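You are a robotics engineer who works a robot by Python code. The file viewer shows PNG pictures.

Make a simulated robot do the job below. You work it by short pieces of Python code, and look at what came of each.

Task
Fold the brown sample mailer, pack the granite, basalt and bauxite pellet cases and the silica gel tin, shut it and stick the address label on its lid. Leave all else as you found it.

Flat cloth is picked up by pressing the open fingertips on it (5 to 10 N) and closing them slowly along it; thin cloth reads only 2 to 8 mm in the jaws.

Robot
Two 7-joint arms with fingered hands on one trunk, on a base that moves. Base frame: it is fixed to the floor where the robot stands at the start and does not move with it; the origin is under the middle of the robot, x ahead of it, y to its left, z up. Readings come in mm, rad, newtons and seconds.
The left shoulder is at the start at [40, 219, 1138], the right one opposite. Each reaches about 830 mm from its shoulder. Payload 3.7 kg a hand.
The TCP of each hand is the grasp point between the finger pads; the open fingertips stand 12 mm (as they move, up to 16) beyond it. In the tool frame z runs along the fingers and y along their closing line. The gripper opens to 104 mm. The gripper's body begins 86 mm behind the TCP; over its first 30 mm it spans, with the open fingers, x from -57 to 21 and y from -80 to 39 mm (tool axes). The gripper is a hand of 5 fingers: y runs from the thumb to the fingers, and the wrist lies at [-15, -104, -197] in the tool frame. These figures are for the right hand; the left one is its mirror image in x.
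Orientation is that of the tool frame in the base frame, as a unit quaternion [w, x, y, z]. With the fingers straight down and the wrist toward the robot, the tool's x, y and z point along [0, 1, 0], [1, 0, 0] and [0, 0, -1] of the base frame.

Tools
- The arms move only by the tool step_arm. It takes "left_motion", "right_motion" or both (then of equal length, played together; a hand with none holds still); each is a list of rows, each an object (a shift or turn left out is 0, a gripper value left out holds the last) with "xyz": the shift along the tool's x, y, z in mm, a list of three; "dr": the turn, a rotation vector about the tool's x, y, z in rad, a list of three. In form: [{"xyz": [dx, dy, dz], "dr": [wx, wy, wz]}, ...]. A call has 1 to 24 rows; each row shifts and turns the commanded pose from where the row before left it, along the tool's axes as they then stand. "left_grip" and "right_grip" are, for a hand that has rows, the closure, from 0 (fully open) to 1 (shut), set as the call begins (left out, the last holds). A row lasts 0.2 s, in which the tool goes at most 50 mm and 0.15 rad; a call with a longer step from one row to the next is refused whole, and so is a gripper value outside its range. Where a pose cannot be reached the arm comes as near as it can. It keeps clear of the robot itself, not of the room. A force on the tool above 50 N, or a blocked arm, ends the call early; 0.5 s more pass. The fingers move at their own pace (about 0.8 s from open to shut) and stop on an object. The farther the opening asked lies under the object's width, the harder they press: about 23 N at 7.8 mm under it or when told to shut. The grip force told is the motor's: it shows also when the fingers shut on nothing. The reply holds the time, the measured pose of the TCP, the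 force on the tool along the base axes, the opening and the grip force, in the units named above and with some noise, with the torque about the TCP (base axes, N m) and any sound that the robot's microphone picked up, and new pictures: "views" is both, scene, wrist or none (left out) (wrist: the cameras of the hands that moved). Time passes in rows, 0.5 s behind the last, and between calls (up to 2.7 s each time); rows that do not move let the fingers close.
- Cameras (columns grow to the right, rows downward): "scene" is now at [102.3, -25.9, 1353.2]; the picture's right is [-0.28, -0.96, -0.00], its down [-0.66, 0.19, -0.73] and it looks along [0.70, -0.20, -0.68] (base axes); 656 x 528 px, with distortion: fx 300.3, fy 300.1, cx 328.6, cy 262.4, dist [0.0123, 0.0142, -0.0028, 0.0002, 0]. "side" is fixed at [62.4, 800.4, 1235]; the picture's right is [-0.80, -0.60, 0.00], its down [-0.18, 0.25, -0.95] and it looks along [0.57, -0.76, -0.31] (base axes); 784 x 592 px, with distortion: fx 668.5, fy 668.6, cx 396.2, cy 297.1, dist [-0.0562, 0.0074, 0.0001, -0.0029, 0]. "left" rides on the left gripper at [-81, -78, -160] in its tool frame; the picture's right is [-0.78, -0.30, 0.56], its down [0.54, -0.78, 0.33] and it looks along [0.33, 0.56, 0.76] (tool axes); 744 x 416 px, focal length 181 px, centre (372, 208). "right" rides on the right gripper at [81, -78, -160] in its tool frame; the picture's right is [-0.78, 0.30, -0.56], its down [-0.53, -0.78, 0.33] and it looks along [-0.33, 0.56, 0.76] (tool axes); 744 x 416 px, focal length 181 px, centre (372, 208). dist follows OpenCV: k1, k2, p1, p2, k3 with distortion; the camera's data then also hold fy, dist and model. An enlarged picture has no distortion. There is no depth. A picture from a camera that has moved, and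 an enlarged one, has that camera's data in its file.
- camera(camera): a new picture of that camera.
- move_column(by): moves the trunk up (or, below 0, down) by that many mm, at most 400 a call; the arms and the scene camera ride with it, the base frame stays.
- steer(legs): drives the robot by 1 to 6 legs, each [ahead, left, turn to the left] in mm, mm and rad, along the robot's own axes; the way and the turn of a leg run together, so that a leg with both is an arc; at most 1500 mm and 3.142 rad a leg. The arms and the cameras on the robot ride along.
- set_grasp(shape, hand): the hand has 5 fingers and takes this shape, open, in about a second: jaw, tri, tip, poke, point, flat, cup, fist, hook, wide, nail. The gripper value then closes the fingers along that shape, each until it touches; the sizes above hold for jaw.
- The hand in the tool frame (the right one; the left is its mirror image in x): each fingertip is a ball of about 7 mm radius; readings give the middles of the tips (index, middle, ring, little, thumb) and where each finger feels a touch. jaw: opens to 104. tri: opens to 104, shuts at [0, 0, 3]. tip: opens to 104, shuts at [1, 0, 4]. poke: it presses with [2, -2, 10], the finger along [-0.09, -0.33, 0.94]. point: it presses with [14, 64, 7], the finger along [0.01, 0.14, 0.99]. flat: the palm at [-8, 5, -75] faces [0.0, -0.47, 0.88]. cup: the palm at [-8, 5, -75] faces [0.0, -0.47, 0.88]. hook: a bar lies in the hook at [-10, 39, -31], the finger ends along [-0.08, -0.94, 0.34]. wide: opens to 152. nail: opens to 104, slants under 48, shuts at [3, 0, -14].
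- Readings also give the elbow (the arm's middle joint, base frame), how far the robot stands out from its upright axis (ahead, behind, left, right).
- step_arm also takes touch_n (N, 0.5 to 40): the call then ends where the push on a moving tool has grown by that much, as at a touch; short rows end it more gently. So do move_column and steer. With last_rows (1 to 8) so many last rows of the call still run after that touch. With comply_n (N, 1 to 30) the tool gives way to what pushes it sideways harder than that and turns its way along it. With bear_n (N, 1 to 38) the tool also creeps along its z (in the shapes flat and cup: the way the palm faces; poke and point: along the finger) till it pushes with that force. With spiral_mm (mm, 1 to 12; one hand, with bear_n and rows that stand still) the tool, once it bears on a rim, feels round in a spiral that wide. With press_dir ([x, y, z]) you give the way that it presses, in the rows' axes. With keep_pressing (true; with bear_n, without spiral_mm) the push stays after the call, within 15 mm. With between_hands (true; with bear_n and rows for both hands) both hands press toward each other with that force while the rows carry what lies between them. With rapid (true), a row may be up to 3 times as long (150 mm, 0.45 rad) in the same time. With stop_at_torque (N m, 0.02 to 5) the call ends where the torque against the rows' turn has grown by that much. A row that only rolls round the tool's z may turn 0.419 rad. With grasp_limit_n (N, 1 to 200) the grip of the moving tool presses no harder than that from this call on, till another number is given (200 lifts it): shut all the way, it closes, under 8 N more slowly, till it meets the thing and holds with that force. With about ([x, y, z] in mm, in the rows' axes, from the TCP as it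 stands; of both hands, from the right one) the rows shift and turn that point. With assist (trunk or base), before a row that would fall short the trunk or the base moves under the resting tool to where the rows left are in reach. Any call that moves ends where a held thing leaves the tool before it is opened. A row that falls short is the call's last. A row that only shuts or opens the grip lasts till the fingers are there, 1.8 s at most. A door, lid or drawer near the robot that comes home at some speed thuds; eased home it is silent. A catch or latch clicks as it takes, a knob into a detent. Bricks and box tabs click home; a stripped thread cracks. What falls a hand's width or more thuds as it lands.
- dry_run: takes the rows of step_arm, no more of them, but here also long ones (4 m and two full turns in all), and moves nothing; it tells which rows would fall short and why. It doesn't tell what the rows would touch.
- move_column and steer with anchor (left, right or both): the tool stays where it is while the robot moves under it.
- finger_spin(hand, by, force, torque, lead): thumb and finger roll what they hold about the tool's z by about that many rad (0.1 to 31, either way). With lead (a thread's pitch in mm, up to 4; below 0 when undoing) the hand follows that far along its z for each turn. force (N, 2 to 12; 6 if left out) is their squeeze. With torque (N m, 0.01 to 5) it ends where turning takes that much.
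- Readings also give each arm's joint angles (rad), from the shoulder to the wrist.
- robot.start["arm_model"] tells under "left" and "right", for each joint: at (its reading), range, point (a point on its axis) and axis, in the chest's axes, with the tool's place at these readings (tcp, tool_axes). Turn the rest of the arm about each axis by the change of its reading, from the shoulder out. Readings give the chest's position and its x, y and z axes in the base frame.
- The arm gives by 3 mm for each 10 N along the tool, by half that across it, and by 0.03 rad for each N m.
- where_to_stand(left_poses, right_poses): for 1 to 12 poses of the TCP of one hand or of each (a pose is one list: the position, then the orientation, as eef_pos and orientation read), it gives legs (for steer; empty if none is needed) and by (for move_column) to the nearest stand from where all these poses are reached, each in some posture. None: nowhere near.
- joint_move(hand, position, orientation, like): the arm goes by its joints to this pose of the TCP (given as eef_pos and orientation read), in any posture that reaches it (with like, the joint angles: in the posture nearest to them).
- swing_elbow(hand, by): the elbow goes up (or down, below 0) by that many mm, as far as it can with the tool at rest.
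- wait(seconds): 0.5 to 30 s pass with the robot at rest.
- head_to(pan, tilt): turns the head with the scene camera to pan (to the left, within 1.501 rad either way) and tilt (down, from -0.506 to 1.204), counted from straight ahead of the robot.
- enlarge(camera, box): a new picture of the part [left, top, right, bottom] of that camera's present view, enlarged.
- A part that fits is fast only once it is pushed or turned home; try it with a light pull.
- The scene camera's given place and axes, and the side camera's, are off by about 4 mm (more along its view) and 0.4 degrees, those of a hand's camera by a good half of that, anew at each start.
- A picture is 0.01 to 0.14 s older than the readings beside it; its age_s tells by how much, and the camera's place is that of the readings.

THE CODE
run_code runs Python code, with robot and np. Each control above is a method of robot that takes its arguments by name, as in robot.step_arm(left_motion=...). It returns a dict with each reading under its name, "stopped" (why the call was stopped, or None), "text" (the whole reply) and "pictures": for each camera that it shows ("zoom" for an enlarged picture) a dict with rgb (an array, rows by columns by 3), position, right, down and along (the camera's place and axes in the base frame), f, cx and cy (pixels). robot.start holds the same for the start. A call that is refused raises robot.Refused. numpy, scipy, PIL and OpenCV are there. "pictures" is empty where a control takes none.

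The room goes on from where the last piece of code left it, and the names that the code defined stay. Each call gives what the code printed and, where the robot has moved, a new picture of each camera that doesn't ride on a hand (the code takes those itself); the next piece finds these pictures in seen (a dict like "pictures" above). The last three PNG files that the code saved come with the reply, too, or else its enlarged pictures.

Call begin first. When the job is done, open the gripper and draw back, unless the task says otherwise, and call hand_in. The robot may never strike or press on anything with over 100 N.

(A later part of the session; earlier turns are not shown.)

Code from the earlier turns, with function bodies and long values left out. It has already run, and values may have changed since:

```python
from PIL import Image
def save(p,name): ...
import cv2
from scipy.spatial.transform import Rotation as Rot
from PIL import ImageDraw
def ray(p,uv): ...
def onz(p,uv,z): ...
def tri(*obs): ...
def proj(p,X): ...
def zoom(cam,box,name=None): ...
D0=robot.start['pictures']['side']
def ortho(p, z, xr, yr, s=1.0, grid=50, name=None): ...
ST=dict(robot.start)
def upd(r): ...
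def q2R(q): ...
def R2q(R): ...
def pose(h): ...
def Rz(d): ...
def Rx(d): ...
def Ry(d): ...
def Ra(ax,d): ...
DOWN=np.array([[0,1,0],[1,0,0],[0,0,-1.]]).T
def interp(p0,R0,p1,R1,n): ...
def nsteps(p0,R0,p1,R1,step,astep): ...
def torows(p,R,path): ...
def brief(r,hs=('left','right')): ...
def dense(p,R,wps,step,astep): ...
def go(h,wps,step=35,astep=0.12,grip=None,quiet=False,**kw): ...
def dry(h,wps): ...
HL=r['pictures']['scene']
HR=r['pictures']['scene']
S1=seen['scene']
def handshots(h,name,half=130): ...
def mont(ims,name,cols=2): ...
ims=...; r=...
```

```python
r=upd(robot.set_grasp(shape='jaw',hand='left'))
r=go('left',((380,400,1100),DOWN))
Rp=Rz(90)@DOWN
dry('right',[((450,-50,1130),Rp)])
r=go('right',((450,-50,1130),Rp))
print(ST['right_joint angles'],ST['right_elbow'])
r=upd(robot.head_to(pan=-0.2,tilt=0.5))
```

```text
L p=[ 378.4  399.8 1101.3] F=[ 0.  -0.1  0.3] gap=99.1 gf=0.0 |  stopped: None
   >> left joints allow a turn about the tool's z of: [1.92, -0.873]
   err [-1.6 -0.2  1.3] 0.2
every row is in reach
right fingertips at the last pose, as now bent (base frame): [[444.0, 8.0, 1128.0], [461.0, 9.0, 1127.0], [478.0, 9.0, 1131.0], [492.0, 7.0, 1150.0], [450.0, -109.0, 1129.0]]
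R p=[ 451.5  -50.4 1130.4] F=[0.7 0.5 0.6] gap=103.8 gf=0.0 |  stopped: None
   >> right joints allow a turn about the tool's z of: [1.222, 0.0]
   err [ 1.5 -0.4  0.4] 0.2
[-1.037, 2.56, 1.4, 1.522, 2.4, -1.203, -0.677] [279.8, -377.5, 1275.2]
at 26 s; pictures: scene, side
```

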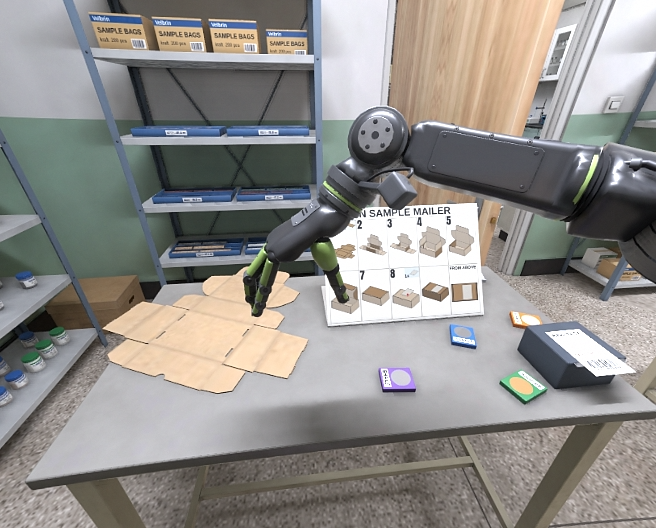

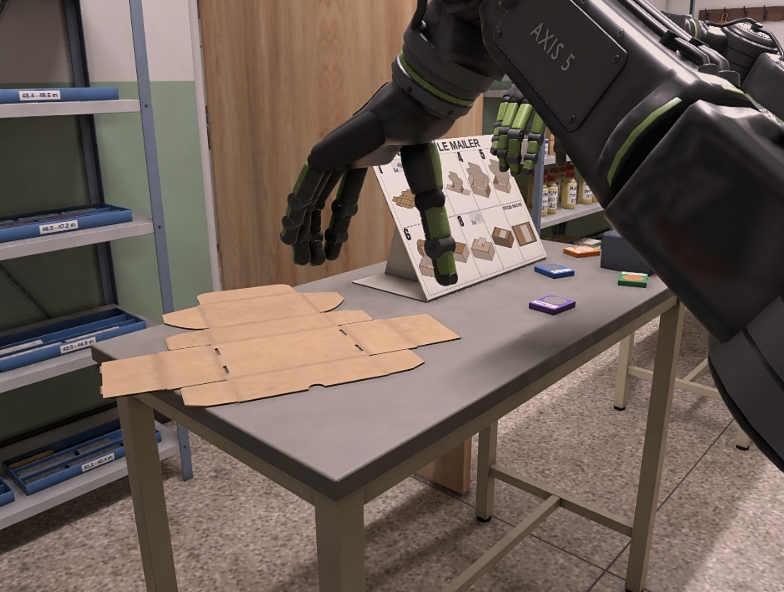

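```python
def planeimg(p,O,U,V,ur,vr,s=2.0,grid=20,lab=True):
    # image right = +U, image up = +V
    us=np.arange(ur[0],ur[1],1/s); vs=np.arange(vr[1],vr[0],-1/s)
    A,B=np.meshgrid(us,vs)
    P=np.array(O)[None]+A.reshape(-1,1)*np.array(U)[None]+B.reshape(-1,1)*np.array(V)[None]
    uv=proj(p,P).astype(np.float32)
    im=cv2.remap(np.asarray(p['rgb']).astype(np.uint8),uv[:,0].reshape(A.shape),uv[:,1].reshape(A.shape),cv2.INTER_CUBIC)
    I=Image.fromarray(im); d=ImageDraw.Draw(I)
    if grid:
        gu=np.arange(np.ceil(ur[0]/grid)*grid,ur[1],grid); gv=np.arange(np.ceil(vr[0]/grid)*grid,vr[1],grid)
        for a in gu:
            for b in gv:
                u=(a-ur[0])*s; v=(vr[1]-b)*s
                d.line([u-2,v,u+2,v],fill=(255,0,0)); d.line([u,v-2,u,v+2],fill=(255,0,0))
            d.text(((a-ur[0])*s-8,2),str(int(a)),fill=(255,255,0))
        for b in gv: d.text((2,(vr[1]-b)*s-5),str(int(b)),fill=(255,255,0))
    return I
def zoomat(cam,pts,margin=10,name=None):
    P=robot.camera(camera=cam)['pictures'][cam]
    uv=proj(P,pts); H,W=P['rgb'].shape[:2]
    lo=uv.min(0)-margin; hi=uv.max(0)+margin
    return zoom(cam,[max(0,lo[0]),max(0,lo[1]),min(W,hi[0]),min(H,hi[1])],name)
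def prof(h,cam,x0=0):
    p,R=pose(h)
    pts=[p+R@np.array([x0,y,z]) for y in(-120,120) for z in(-180,30)]
    z=zoomat(cam,pts)
    return planeimg(z,p+R[:,0]*x0,R[:,1],-R[:,2],(-120,125),(-30,180),2.0,20)
ims=[]
for sh,g in (('jaw',0),('jaw',1),('poke',None),('point',None),('flat',None),('nail',0.6),('nail',1),('hook',0),('tip',1),('cup',0),('wide',0),('tri',1)):
    r=upd(robot.set_grasp(shape=sh,hand='right'))
    if g: r=upd(robot.step_arm(right_motion=[{}]*5,right_grip=g))
    print(sh,g,r['right_fingertips'],r['right_finger_gap'])
    I=prof('right','scene',6); ImageDraw.Draw(I).text((40,400),f'{sh} {g}',fill=(0,255,255)); ims.append(I)
mont(ims[:4],'a.png'); mont(ims[4:8],'b.png'); mont(ims[8:],'c.png')
```

```text
jaw 0 [[5.8, 57.6, 3.1], [-11.0, 59.0, 3.7], [-27.9, 58.7, -0.3], [-43.0, 57.2, -18.8], [-0.6, -59.2, 2.5]] 103.8
jaw 1 [[7.1, 3.7, 4.1], [-10.8, 0.5, 3.0], [-26.8, 3.8, -0.7], [-43.0, 6.5, -12.3], [-0.7, 1.5, 0.0]] 0.0
poke None [[1.7, 3.9, 4.4], [-8.1, -2.3, -45.6], [-25.3, -7.6, -49.7], [-37.5, -9.1, -56.5], [11.2, 2.5, -39.2]] 0.0
point None [[14.1, 63.6, -0.7], [-10.6, -7.1, -54.1], [-24.3, -10.9, -56.8], [-38.1, -10.7, -60.5], [19.8, 33.4, -27.7]] 96.0
flat None [[12.0, 94.9, -24.1], [-10.9, 99.6, -12.1], [-32.0, 90.2, -16.5], [-55.2, 67.1, -29.1], [42.1, 55.8, -48.5]] 96.0
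nail 0.6 [[0.9, 27.9, -14.1], [-8.5, -4.6, -47.1], [-24.8, -7.0, -55.8], [-36.3, -7.3, -62.0], [1.2, -28.8, -15.0]] 42.0
nail 1 [[5.0, 2.3, -13.4], [-9.2, -3.8, -52.8], [-25.4, -7.5, -61.1], [-36.8, -6.7, -66.6], [2.8, -7.4, -15.3]] 0.0
hook 0 [[7.9, 35.6, -15.6], [-11.7, 39.2, -9.0], [-28.1, 35.0, -13.5], [-47.6, 26.1, -28.8], [49.3, 48.7, -42.3]] 39.6
tip 1 [[2.3, 2.0, 3.2], [-8.9, -4.3, -52.8], [-25.3, -6.8, -60.6], [-36.2, -8.0, -67.3], [-1.7, -6.0, 2.9]] 0.0
cup 0 [[16.7, 95.7, -24.6], [-10.7, 103.4, -17.0], [-39.8, 92.1, -18.7], [-62.7, 66.3, -27.4], [54.6, 37.8, -33.7]] 44.8
wide 0 [[6.2, 83.6, -15.2], [-11.0, 83.1, -12.6], [-28.5, 84.3, -17.0], [-48.3, 76.0, -36.0], [4.5, -76.7, -8.0]] 126.8
tri 1 [[8.8, 19.8, 3.9], [-7.8, 4.1, 4.4], [-24.3, -7.4, -54.7], [-36.1, -8.1, -61.9], [0.0, -6.1, 3.9]] 1.2
at 65 s; pictures: scene, side, a.png, b.png, c.png
```

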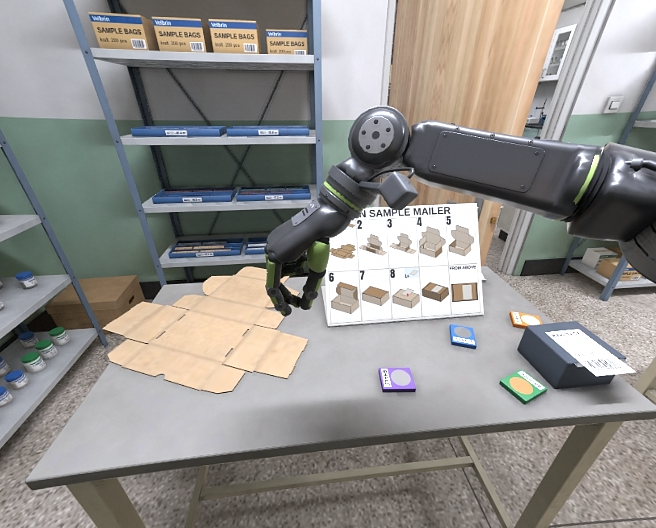

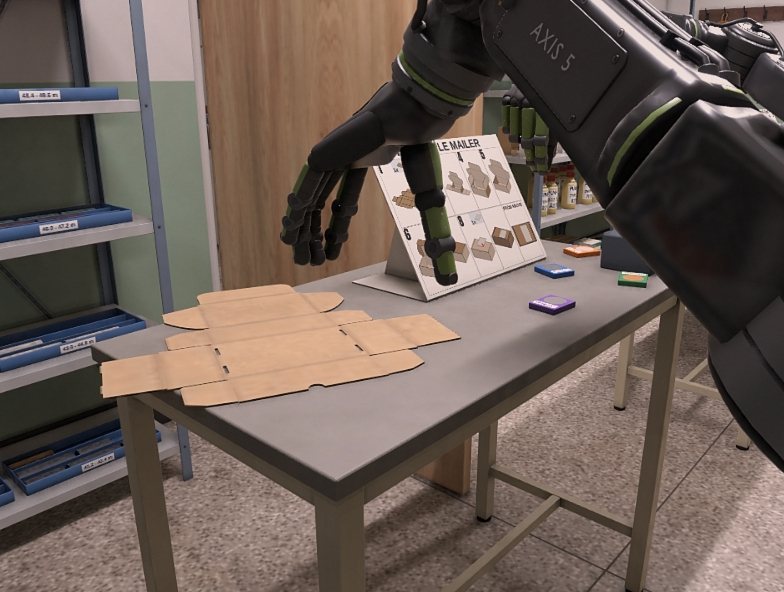

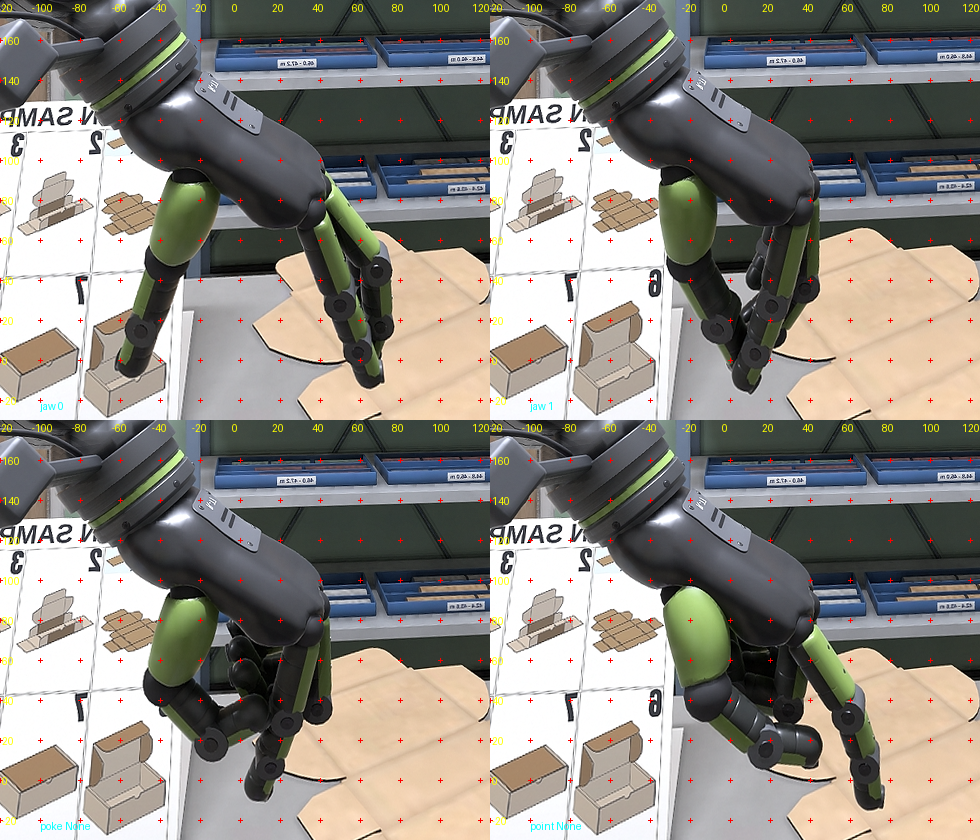

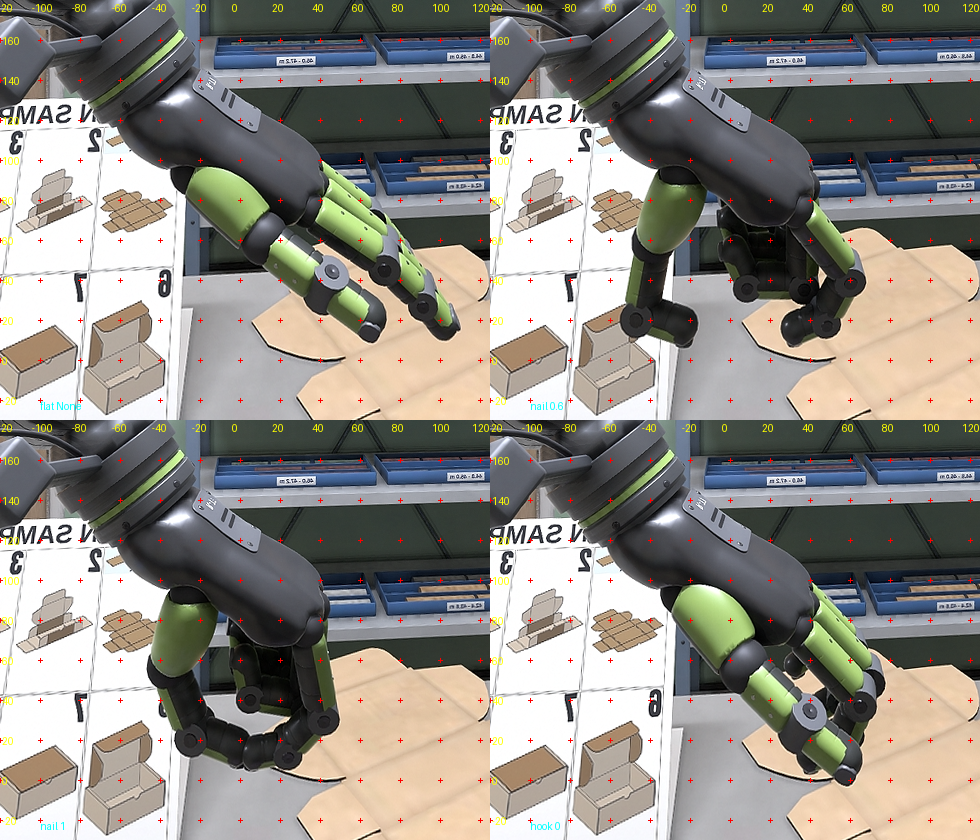

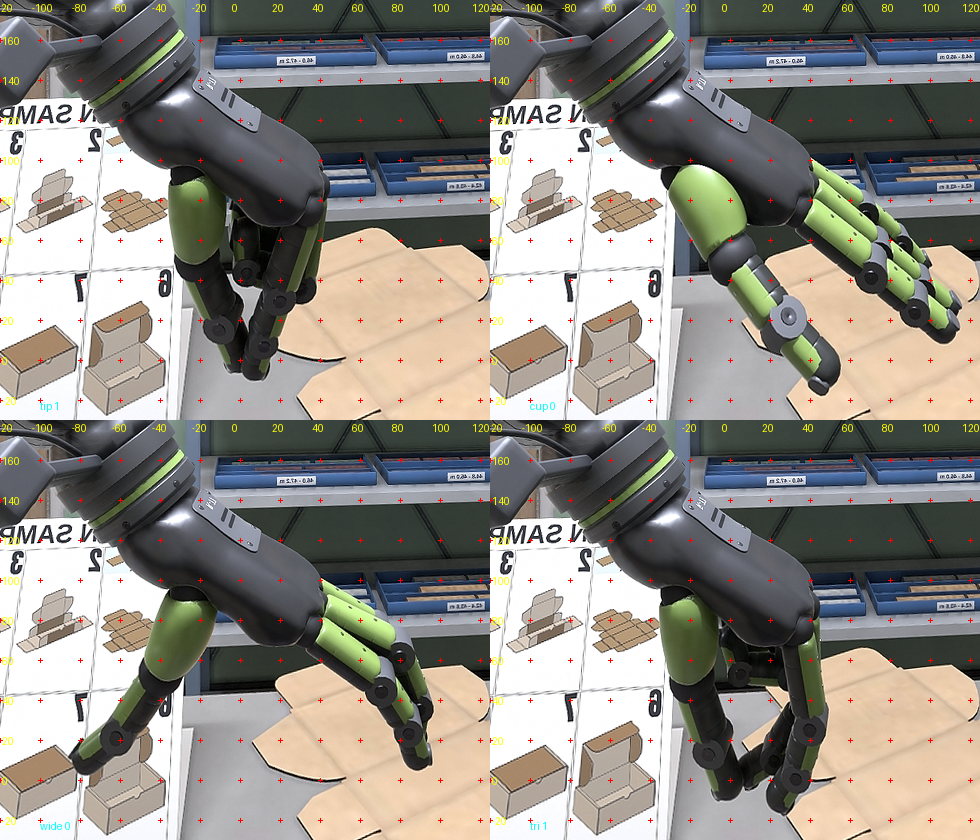

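```python
r=upd(robot.set_grasp(shape='jaw',hand='right'))
r=go('right',((420,-250,1100),Rz(20)@DOWN))
print(ST['right_joint angles'],ST['right_elbow'])
r=go('left',((400,250,1080),Rz(-20)@DOWN))
r=upd(robot.head_to(pan=1.5,tilt=0.3)); save(r['pictures']['scene'],'a.png')
r=upd(robot.head_to(pan=0.0,tilt=0.75))
PL=robot.camera(camera='left')['pictures']['left']; PR=robot.camera(camera='right')['pictures']['right']
mont([Image.fromarray(PL['rgb']),Image.fromarray(PR['rgb'])],'b.png',1)
mont([ortho(PL,200,(-100,600),(-400,400),0.8,100),ortho(PR,200,(-100,600),(-400,400),0.8,100)],'c.png')
print(ST['stands out'])
```

```text
R p=[ 418.7 -249.4 1100.6] F=[ 0.7 -0.3  0.3] gap=97.2 gf=0.0 |  stopped: None
   >> right joints allow a turn about the tool's z of: [1.92, -2.618]
   err [-1.3  0.6  0.6] 0.2
[-0.576, 1.958, 0.998, 2.11, 1.726, -1.148, 0.552] [119.7, -507.7, 1245.0]
L p=[ 402.4  249.7 1082. ] F=[-0.5  0.  -0.4] gap=99.1 gf=0.1 |  stopped: None
   >> left joints allow a turn about the tool's z of: [3.316, -2.618]
   err [ 2.4 -0.3  2. ] 0.5
[497.0, 357.0, 588.0, 581.0]
at 77 s; pictures: scene, side, a.png, b.png, c.png
```

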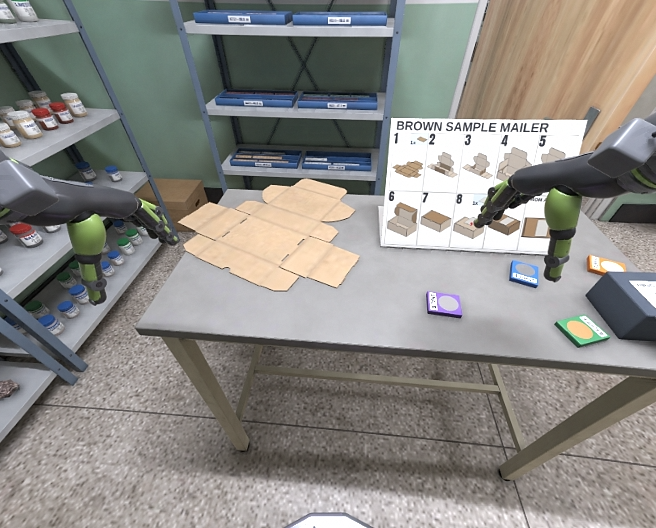

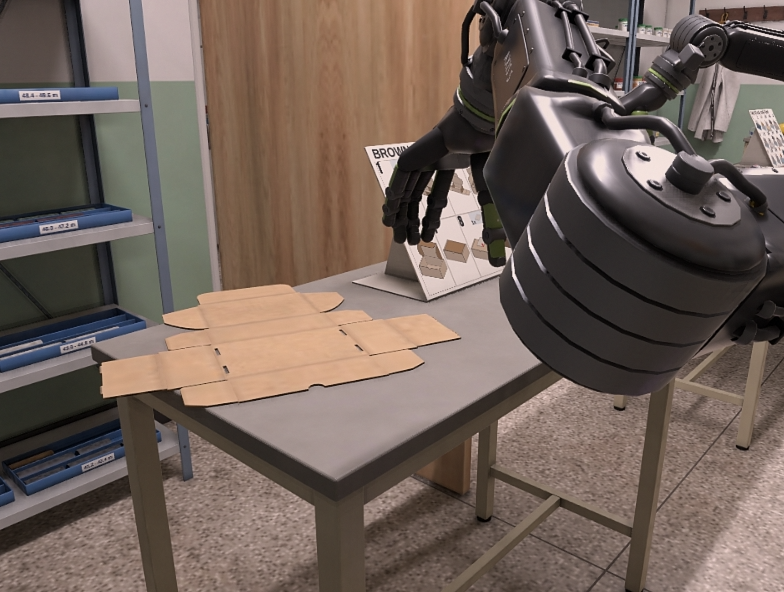

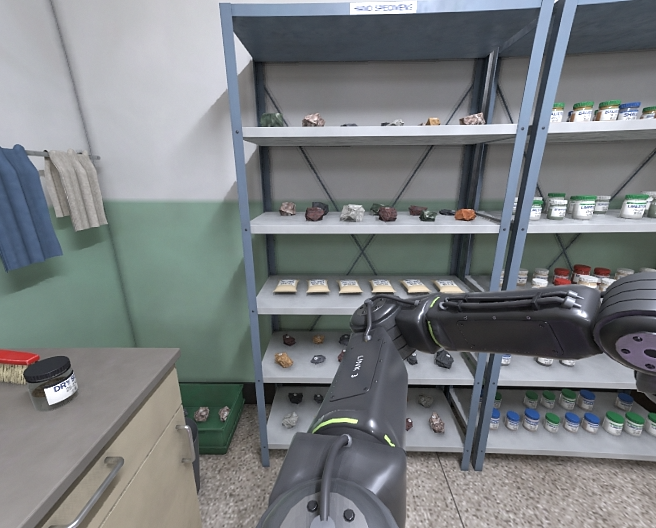

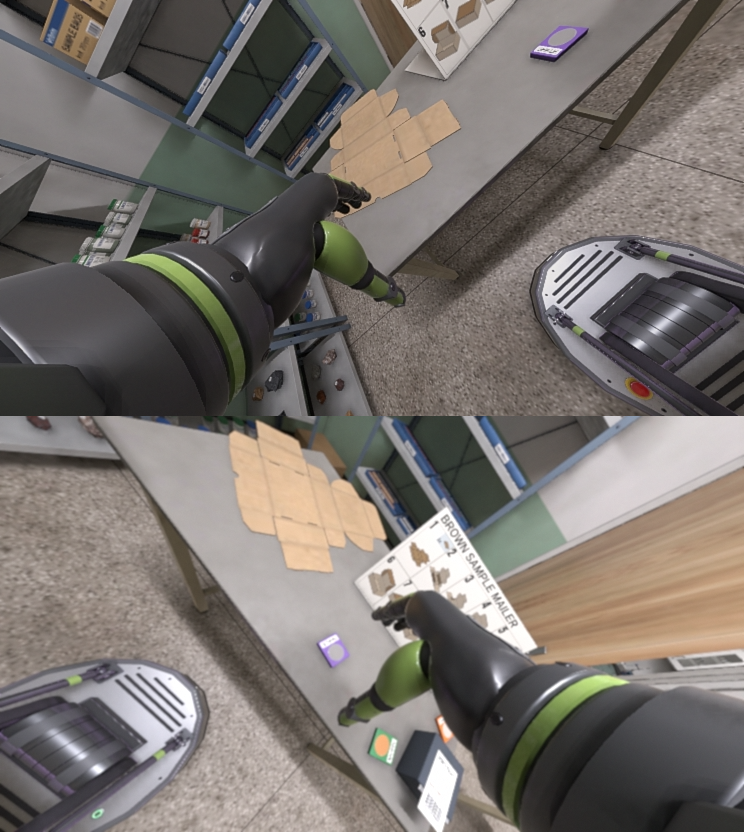

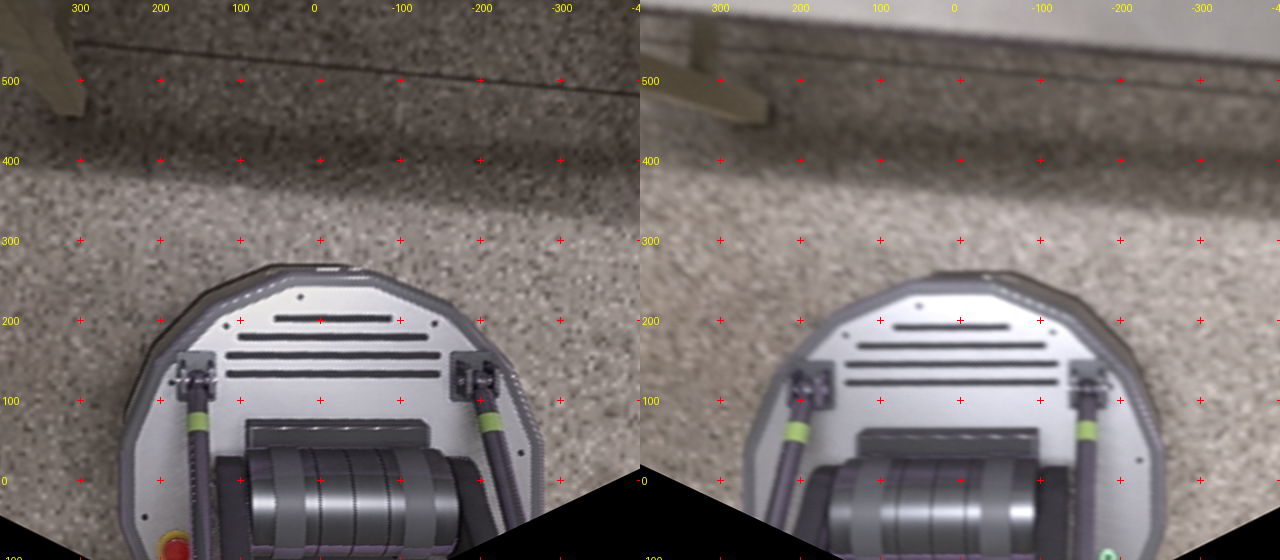

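```python
AM=robot.start['arm_model']
def fk_chest(h,q,full=False):
    m=AM[h]; Rr=np.eye(3); t=np.zeros(3); pts=[]; axs=[]
    for i in range(7):
        a=np.array(m['axis'][i]); a=a/np.linalg.norm(a); c=np.array(m['point'][i])
        pts.append(Rr@c+t); axs.append(Rr@a)
        Ri=Rot.from_rotvec(a*(q[i]-m['at'][i])).as_matrix()
        t=Rr@(c-Ri@c)+t; Rr=Rr@Ri
    p=Rr@np.array(m['tcp'])+t; R=Rr@np.array(m['tool_axes']).T
    return (p,R,np.array(pts),np.array(axs)) if full else (p,R)
def chest(): return np.array(ST['chest position'],float),np.array(ST['chest axes'],float).T
for h in('left','right'):
    c,Rc=chest(); p,R=fk_chest(h,ST[h+'_joint angles']); print(c+Rc@p,pose(h)[0],np.degrees(Rot.from_matrix((Rc@R).T@pose(h)[1]).as_rotvec()))
def ik(h,p,R,q0,ch=None,iters=60,marg=0.05):
    c,Rc=ch if ch is not None else chest()
    pt=Rc.T@(np.array(p)-c); Rt=Rc.T@R; q=np.array(q0,float); rg=np.array(AM[h]['range']); lo=rg[:,0]+marg; hi=rg[:,1]-marg
    for it in range(iters):
        pp,RR,pts,axs=fk_chest(h,q,True)
        e=np.r_[(pt-pp)/300,Rot.from_matrix(Rt@RR.T).as_rotvec()]
        if np.linalg.norm(e)<1e-3: break
        J=np.vstack([np.cross(axs,pp-pts).T/300,axs.T])
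        for _ in range(2):
            dq=J.T@np.linalg.solve(J@J.T+1e-3*np.eye(6),e)
            bad=((q<=lo+1e-6)&(dq<0))|((q>=hi-1e-6)&(dq>0))
            if not bad.any(): break
            J=J.copy(); J[:,bad]=0
        dq*=min(1,0.4/np.abs(dq).max()); q=np.clip(q+dq,lo,hi)
    return q,np.linalg.norm(e),c+Rc@pts[3]
def O(yaw=0,pitch=0,roll=0):
    # yaw: heading of tool y (deg, base); pitch: fingers tilt forward from straight down; roll about heading axis
    return Rz(yaw)@Rx(roll)@Ry(-pitch)@DOWN
seeds={'left':[ST['left_joint angles'],[0.3,0.5,-0.3,1.6,0,0,0],[1.75,1.1,-1.19,2.1,1.37,-1.64,0.95],[-0.5,1.9,1.0,2.1,1.7,-1.1,0.5]],'right':[ST['right_joint angles'],[0.3,0.5,-0.3,1.6,0,0,0],[1.75,1.1,-1.19,2.1,1.37,-1.64,0.95]]}
print(ST['left_joint angles'],ST['right_joint angles'])
ch=(np.array([0,0,1200.]),np.eye(3))
for X in (400,500,600):
  print('X',X)
  for pitch in (-20,0,30,60,90):
    s=''
    for yaw in (-60,-30,0,30,60,90,120,150):
        ok=[ik('right',(X,-30,890),O(yaw,pitch),q,ch,40)[1]<3e-3 for q in seeds['right']]
        s+=f" {yaw}:{''.join('X' if o else '.' for o in ok)}"
    print(pitch,s)
```

```text
[ 398.614  253.207 1081.539] [ 402.3  250.  1082.1] [ 0.127 -0.051 -0.057]
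[ 415.591 -246.732 1101.568] [ 419.1 -249.9 1101.4] [ 0.14  -0.02  -0.065]
[1.627, 1.269, -1.1, 2.206, 1.534, -1.449, 0.607] [-0.579, 1.953, 0.993, 2.119, 1.717, -1.143, 0.555]
X 400
-20  -60:..X -30:..X 0:..X 30:.XX 60:.XX 90:.XX 120:.XX 150:.XX
0  -60:..X -30:.XX 0:.XX 30:.XX 60:.XX 90:.XX 120:.XX 150:.XX
30  -60:... -30:.XX 0:.XX 30:.XX 60:.XX 90:.XX 120:.XX 150:.XX
60  -60:... -30:.X. 0:.XX 30:.XX 60:.XX 90:.XX 120:.XX 150:...
90  -60:... -30:.XX 0:.XX 30:.XX 60:.XX 90:.XX 120:... 150:...
X 500
-20  -60:..X -30:.XX 0:.XX 30:.XX 60:.XX 90:.XX 120:.XX 150:.XX
0  -60:..X -30:.XX 0:.XX 30:.XX 60:.XX 90:.XX 120:.XX 150:.XX
30  -60:..X -30:.XX 0:.XX 30:.XX 60:.XX 90:.XX 120:.XX 150:...
60  -60:... -30:.XX 0:.XX 30:.XX 60:.XX 90:.XX 120:... 150:...
90  -60:... -30:.XX 0:.XX 30:.XX 60:.XX 90:... 120:... 150:...
X 600
-20  -60:.XX -30:.XX 0:.XX 30:.XX 60:.XX 90:.XX 120:... 150:...
0  -60:.XX -30:.XX 0:.XX 30:.XX 60:.XX 90:.XX 120:... 150:...
30  -60:... -30:.XX 0:.XX 30:.XX 60:.XX 90:.XX 120:... 150:...
60  -60:... -30:.XX 0:.XX 30:.XX 60:.XX 90:... 120:... 150:...
90  -60:... -30:... 0:.XX 30:.X. 60:... 90:... 120:... 150:...
at 77 s; pictures: none, as the robot has not moved
```

```python
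r=upd(robot.move_column(by=60)); brief(r)
p,R=pose('right')
q,e,el=ik('right',p,R,ST['left_joint angles']); print(q,e,el)
r=upd(robot.joint_move(hand='right',position=list(map(float,p)),orientation=R2q(R),like=list(map(float,q)))); brief(r); print(ST['right_joint angles'])
r=upd(robot.steer(legs=[[70,270,-0.09]])); brief(r); print(ST['robot x, y, heading'],ST['chest position'],ST['stands out'])
r=upd(robot.head_to(pan=0.0,tilt=0.85))
```

```text
L p=[ 400.4  249.5 1142.3] F=[-0.1  0.8 -0.3] gap=99.1 gf=0.1 | R p=[ 418.6 -249.5 1160.2] F=[-0.1 -0.7  0.5] gap=97.2 gf=0.1 |  stopped: None
[ 1.663  1.216 -1.101  2.114  1.55  -1.478  0.563] 6.505399974484013e-06 [ 166.081 -507.398 1224.275]
L p=[ 400.9  249.4 1142.6] F=[ 0.3  0.3 -0.6] gap=99.1 gf=0.1 | R p=[ 418.1 -249.6 1160.2] F=[-0.4 -0.3  0. ] gap=97.2 gf=0.0 |  stopped: None
[1.635, 1.203, -1.059, 2.119, 1.543, -1.499, 0.578]
L p=[ 504.5  480.9 1141. ] F=[ 0.6 -0.2 -0.1] gap=99.1 gf=0.1 | R p=[ 477.3  -18.6 1159.3] F=[-0.2 -0.4  0. ] gap=97.2 gf=0.0 |  stopped: None
[82.3, 267.3, -0.091] [84.1, 267.3, 1201.7] [498.0, 315.0, 589.0, 581.0]
at 91 s; pictures: scene, side
```

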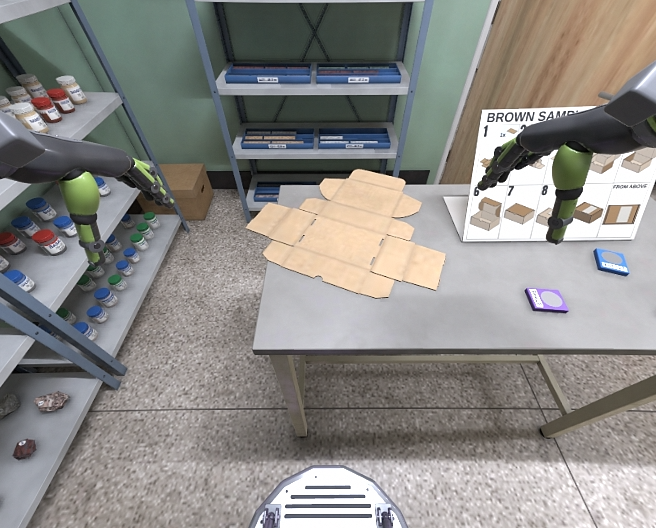

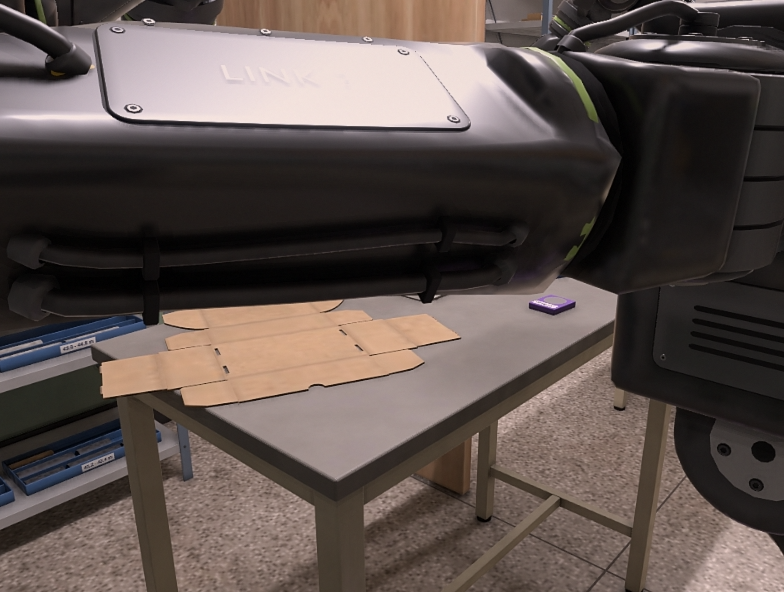

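```python
BOX={'c':np.array([731,172,860.]),'yaw':-28.7}
def bax():
    a=np.radians(BOX['yaw']); v=np.array([np.cos(a),np.sin(a),0]); u=np.array([np.sin(a),-np.cos(a),0]); return u,v,np.array([0,0,1.])
def B(uu,vv,ww=0):
    u,v,w=bax(); return BOX['c']+uu*u+vv*v+ww*w
def toB(p):
    u,v,w=bax(); d=np.array(p)-BOX['c']; return np.array([d@u,d@v,d@w])
def topview(ww=3,ur=(-280,280),vr=(-160,360),s=1.8,cam='scene',grid=20,name='a.png'):
    z=zoomat(cam,[B(a,b,ww) for a in ur for b in vr],2)
    u,v,w=bax(); I=planeimg(z,B(0,0,ww),u,v,ur,vr,s,grid)
    if name: I.save(name)
    return I
topview(name='a.png')
topview(3,(-130,130),(-150,100),4,name='b.png')
```

```text
at 94 s; pictures: a.png, b.png
```

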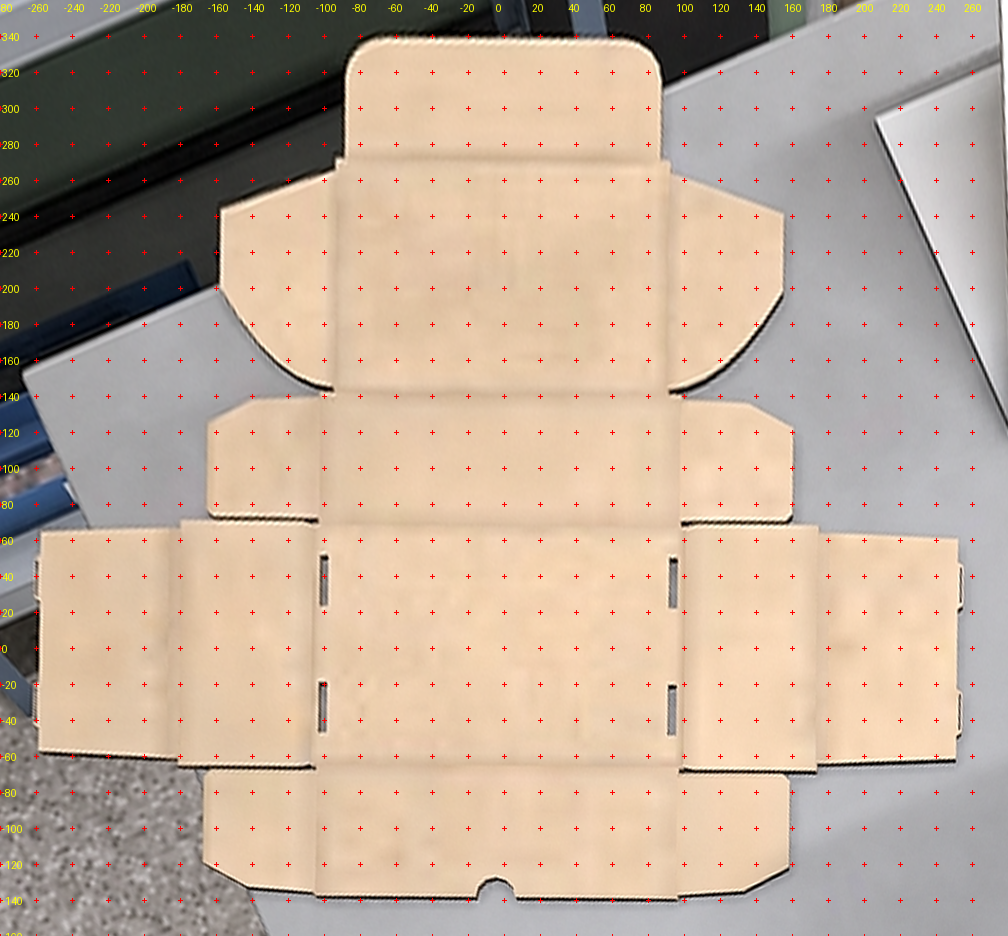

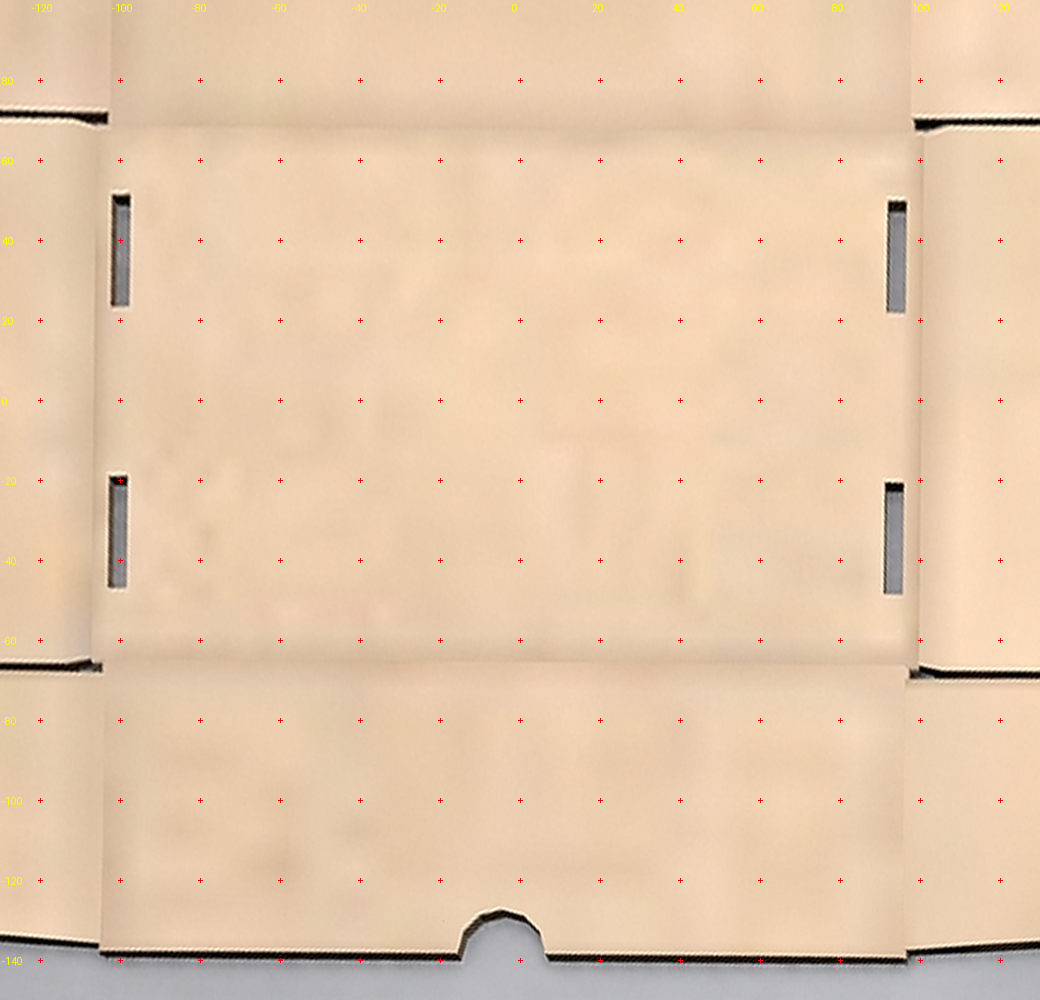

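```python
BOX['c']=B(-3,1,0); BOX['yaw']=-29.2
def tips(h):
    p,R=pose(h); return p+np.array(ST[h+'_fingertips'])@R.T
def OB(yaw=0,pitch=0,roll=0): return O(BOX['yaw']+yaw,pitch,roll)
Rh=OB(60)
r=go('right',[(B(25,5,150),Rh)],grip=0.3)
r=go('right',[(B(25,5,30),Rh)])
print(ST['right_joint angles']); print(tips('right'))
r=go('right',[(B(25,5,5),Rh)],step=2,touch_n=2.5)
print(r['text']); print(tips('right'))
```

```text
R p=[ 723.8  151.7 1012.5] F=[0.1 0.  0.6] gap=72.5 gf=0.2 |  stopped: None
   >> right joints allow a turn about the tool's z of: [1.745, -0.698]
   err [-1.7  1.8  2.5] 0.1
R p=[728.8 149.  886.8] F=[-0.7  0.2  0.7] gap=72.5 gf=0.1 |  stopped: None
   >> right joints allow a turn about the tool's z of: [1.571, -0.524]
   err [ 3.3 -0.9 -3.2] 0.1
[1.232, 0.304, -1.306, 0.993, 1.194, -0.876, 0.031]
[[762.381 176.448 882.569]
 [771.521 161.291 882.338]
 [780.643 148.324 887.109]
 [791.153 136.167 900.079]
 [690.952 126.359 883.343]]
R p=[726.3 149.9 874.5] F=[-0.4  0.2  1.1] gap=72.4 gf=0.0 |  stopped: stopped in row 9 (right hand): the force on the tool changed by as much as was asked; the commanded pose now lies on the row's line, as far along as the tool got
   >> right_touch: [-, [-8.3, 43.7, 12.2], -, -, -] / right joints allow a turn about the tool's z of: [1.571, -0.524] / stopped in row 9 (right hand): the force on the tool changed by as much as was asked; the commanded pose now lies on the row's line, as far along as the tool got
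   err [0.8 0.  9.5] 0.1
time_s: 103.7
left_eef_pos: [505.1, 479.1, 1141.9]
left_orientation: [-0.001, 0.845, 0.535, -0.002]
left_wrist_force: [0.9, -0.1, -0.3]
left_wrist_torque: [-0.01, 0.01, 0.0]
left_finger_gap: 99.1
left_grasp_force: 0.1
left_shape: jaw
left_fingertips: [[-6.1, 58.2, 2.9], [11.2, 59.1, 4.1], [27.8, 60.0, -0.3], [42.9, 56.4, -20.5], [0.3, -58.7, 2.6]]
left_joint angles: [1.634, 1.272, -1.107, 2.213, 1.536, -1.445, 0.613]
left_elbow: [278.7, 766.5, 1221.6]
right_eef_pos: [726.3, 149.9, 874.5]
right_orientation: [0.001, 0.494, 0.87, 0.0]
right_wrist_force: [-0.4, 0.2, 1.1]
right_wrist_torque: [0.04, -0.01, 0.0]
right_finger_gap: 72.4
right_grasp_force: 0.0
right_shape: jaw
right_fingertips: [[6.4, 42.9, 4.2], [-11.3, 43.0, 4.4], [-27.1, 44.2, -0.4], [-42.9, 47.0, -13.4], [-0.1, -44.1, 3.5]]
right_touch: [-, [-8.3, 43.7, 12.2], -, -, -]
right_joint angles: [1.211, 0.3, -1.307, 0.988, 1.182, -0.857, 0.031]
right_elbow: [383.7, -59.7, 1100.1]
right joints allow a turn about the tool's z of: [1.571, -0.524]
trunk travel left (down, up): [-441.0, 31.0]
robot x, y, heading: [82.3, 267.2, -0.091]
stands out: [727.0, 314.0, 590.0, 368.0]
chest position: [85.3, 268.3, 1203.2]
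chest axes: [[0.9957, -0.0927, -0.0024], [0.0926, 0.9957, -0.0012], [0.0025, 0.001, 1.0]]
head pan, tilt: [0.0, 0.848]
stopped in row 9 (right hand): the force on the tool changed by as much as was asked; the commanded pose now lies on the row's line, as far along as the tool got
[[759.869 177.373 870.331]
 [769.024 162.224 870.162]
 [778.142 149.276 874.991]
 [788.619 137.155 888.021]
 [688.486 127.214 870.957]]
at 104 s; pictures: scene, side
```

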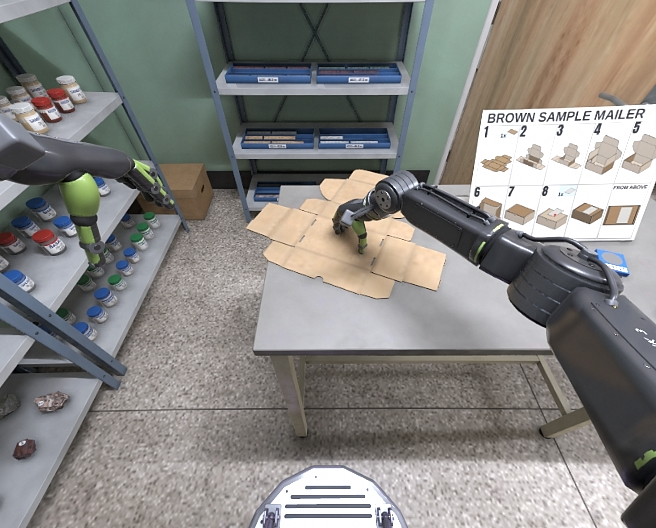

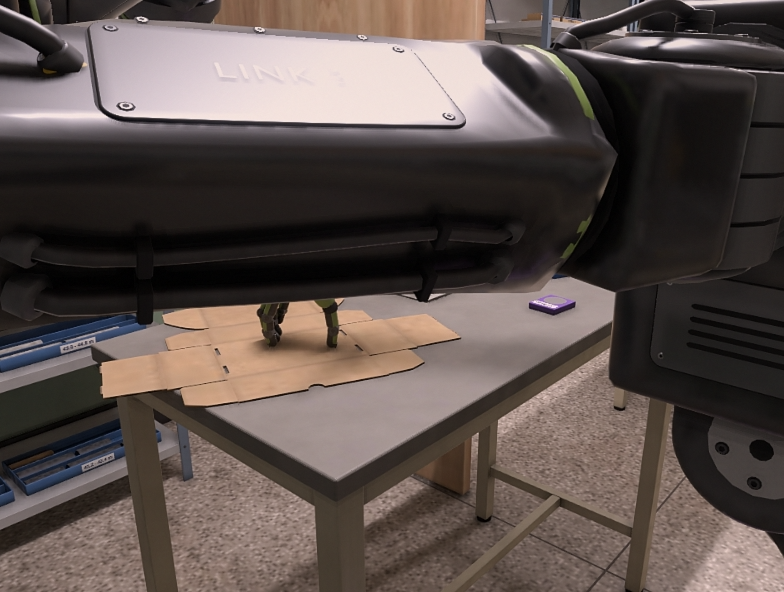

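```python
CMD={}
def sync(h=None,w=0.5):
    if w: upd(robot.wait(seconds=w))
    for k in ([h] if h else ['left','right']): CMD[k]=pose(k)
def brief(r,hs=('left','right')):
    s=''
    for h in hs:
        s+=f"{h[0].upper()} p={np.round(ST[h+'_eef_pos'],1)} F={np.round(ST[h+'_wrist_force'],1)} gap={ST[h+'_finger_gap']} gf={ST[h+'_grasp_force']} | "
    ex=[l for l in r['text'].split('\n') if not any(l.startswith(k) for k in ('time_s','left_eef','right_eef','left_ori','right_ori','left_wrist','right_wrist','left_finger_gap','right_finger_gap','left_grasp','right_grasp','left_shape','right_shape','left_fingertips','right_fingertips','left_joint','right_joint','left_elbow','right_elbow','trunk travel','robot x','stands out','chest','head pan','left joints allow','right joints allow'))]
    print(s,' / '.join(ex))
def go(h,wps,step=35,astep=0.12,grip=None,quiet=False,hold=0,**kw):
    if isinstance(wps,tuple): wps=[wps]
    p,R=CMD[h]; path=dense(p,R,wps,step,astep); rows=torows(p,R,path)+[{}]*hold
    for i in range(0,len(rows),24):
        a={h+'_motion':rows[i:i+24]}
        if grip is not None: a[h+'_grip']=grip
        r=upd(robot.step_arm(**a,**kw))
        if r['stopped']: break
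    pe,Re=pose(h); err=pe-path[-1][0]; ea=np.degrees(np.linalg.norm(Rot.from_matrix(Re.T@path[-1][1]).as_rotvec()))
    short='short' in r['text'] or 'reach' in r['text']
    if not quiet or r['stopped'] or short or np.linalg.norm(err)>5:
        brief(r,(h,)); print('     err',np.round(err,1),round(ea,1))
    if r['stopped'] or short or 'bear_n' in kw or 'comply_n' in kw: CMD[h]=pose(h)
    else: CMD[h]=path[-1]
    return r
sync()
TO=np.array([453,380,860.]); TYAW=-5.2
Ta=np.array([np.sin(np.radians(TYAW)),-np.cos(np.radians(TYAW)),0]); Tb=np.array([np.cos(np.radians(TYAW)),np.sin(np.radians(TYAW)),0])
def T(a,b,z=0): return TO+a*Ta+b*Tb+np.array([0,0,z])
def toT(p): d=np.array(p)-TO; return np.array([d@Ta,d@Tb,d[2]])
print([toT(onz(seen['scene'],uv,860)) for uv in [(252,349),(280,185),(640,349)]])
p,R=CMD['right']
r=go('right',(p,R@Ra([1,0,0],-0.7)),bear_n=6,hold=6)
def dragto(h,c1,yaw1,n=6,step=14,astep=0.03):
    p,R=CMD[h]; c0=BOX['c'].copy(); y0=BOX['yaw']; wps=[]
    N=max(1,int(np.ceil(max(np.linalg.norm(c1-c0)/step,abs(np.radians(yaw1-y0))/astep))))
    for i in range(1,N+1):
        Q=Rz((yaw1-y0)*i/N); wps.append((c0+(c1-c0)*i/N+Q@(p-c0),Q@R))
    r=go(h,wps,step=40,bear_n=n)
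    BOX['c']=c1.copy(); BOX['yaw']=yaw1
    return r
r=dragto('right',T(130,150),-12)
topview()
```

```text
[array([-3.398,  2.039,  0.   ]), array([ -5.903, 549.766,   0.   ]), array([737.952,   4.516,   0.   ])]
R p=[726.4 149.8 875.3] F=[0.7 1.6 6.4] gap=72.3 gf=0.1 |  left_mean force: [0.0, 0.09, 0.07] / right_mean force: [0.35, 0.23, 5.07] / right_touch: [-, [-7.0, 43.7, 12.3], -, -, [3.7, -49.5, 11.1]]
     err [0.2 0.  0.8] 0.2
R p=[593.6 212.4 874.4] F=[2.9 0.5 5.6] gap=70.2 gf=0.1 |  right_touch: [-, -, -, -, [1.6, -48.8, 12.3]]
     err [ 2.4  0.8 -0.9] 0.4
at 109 s; pictures: scene, side, a.png
```

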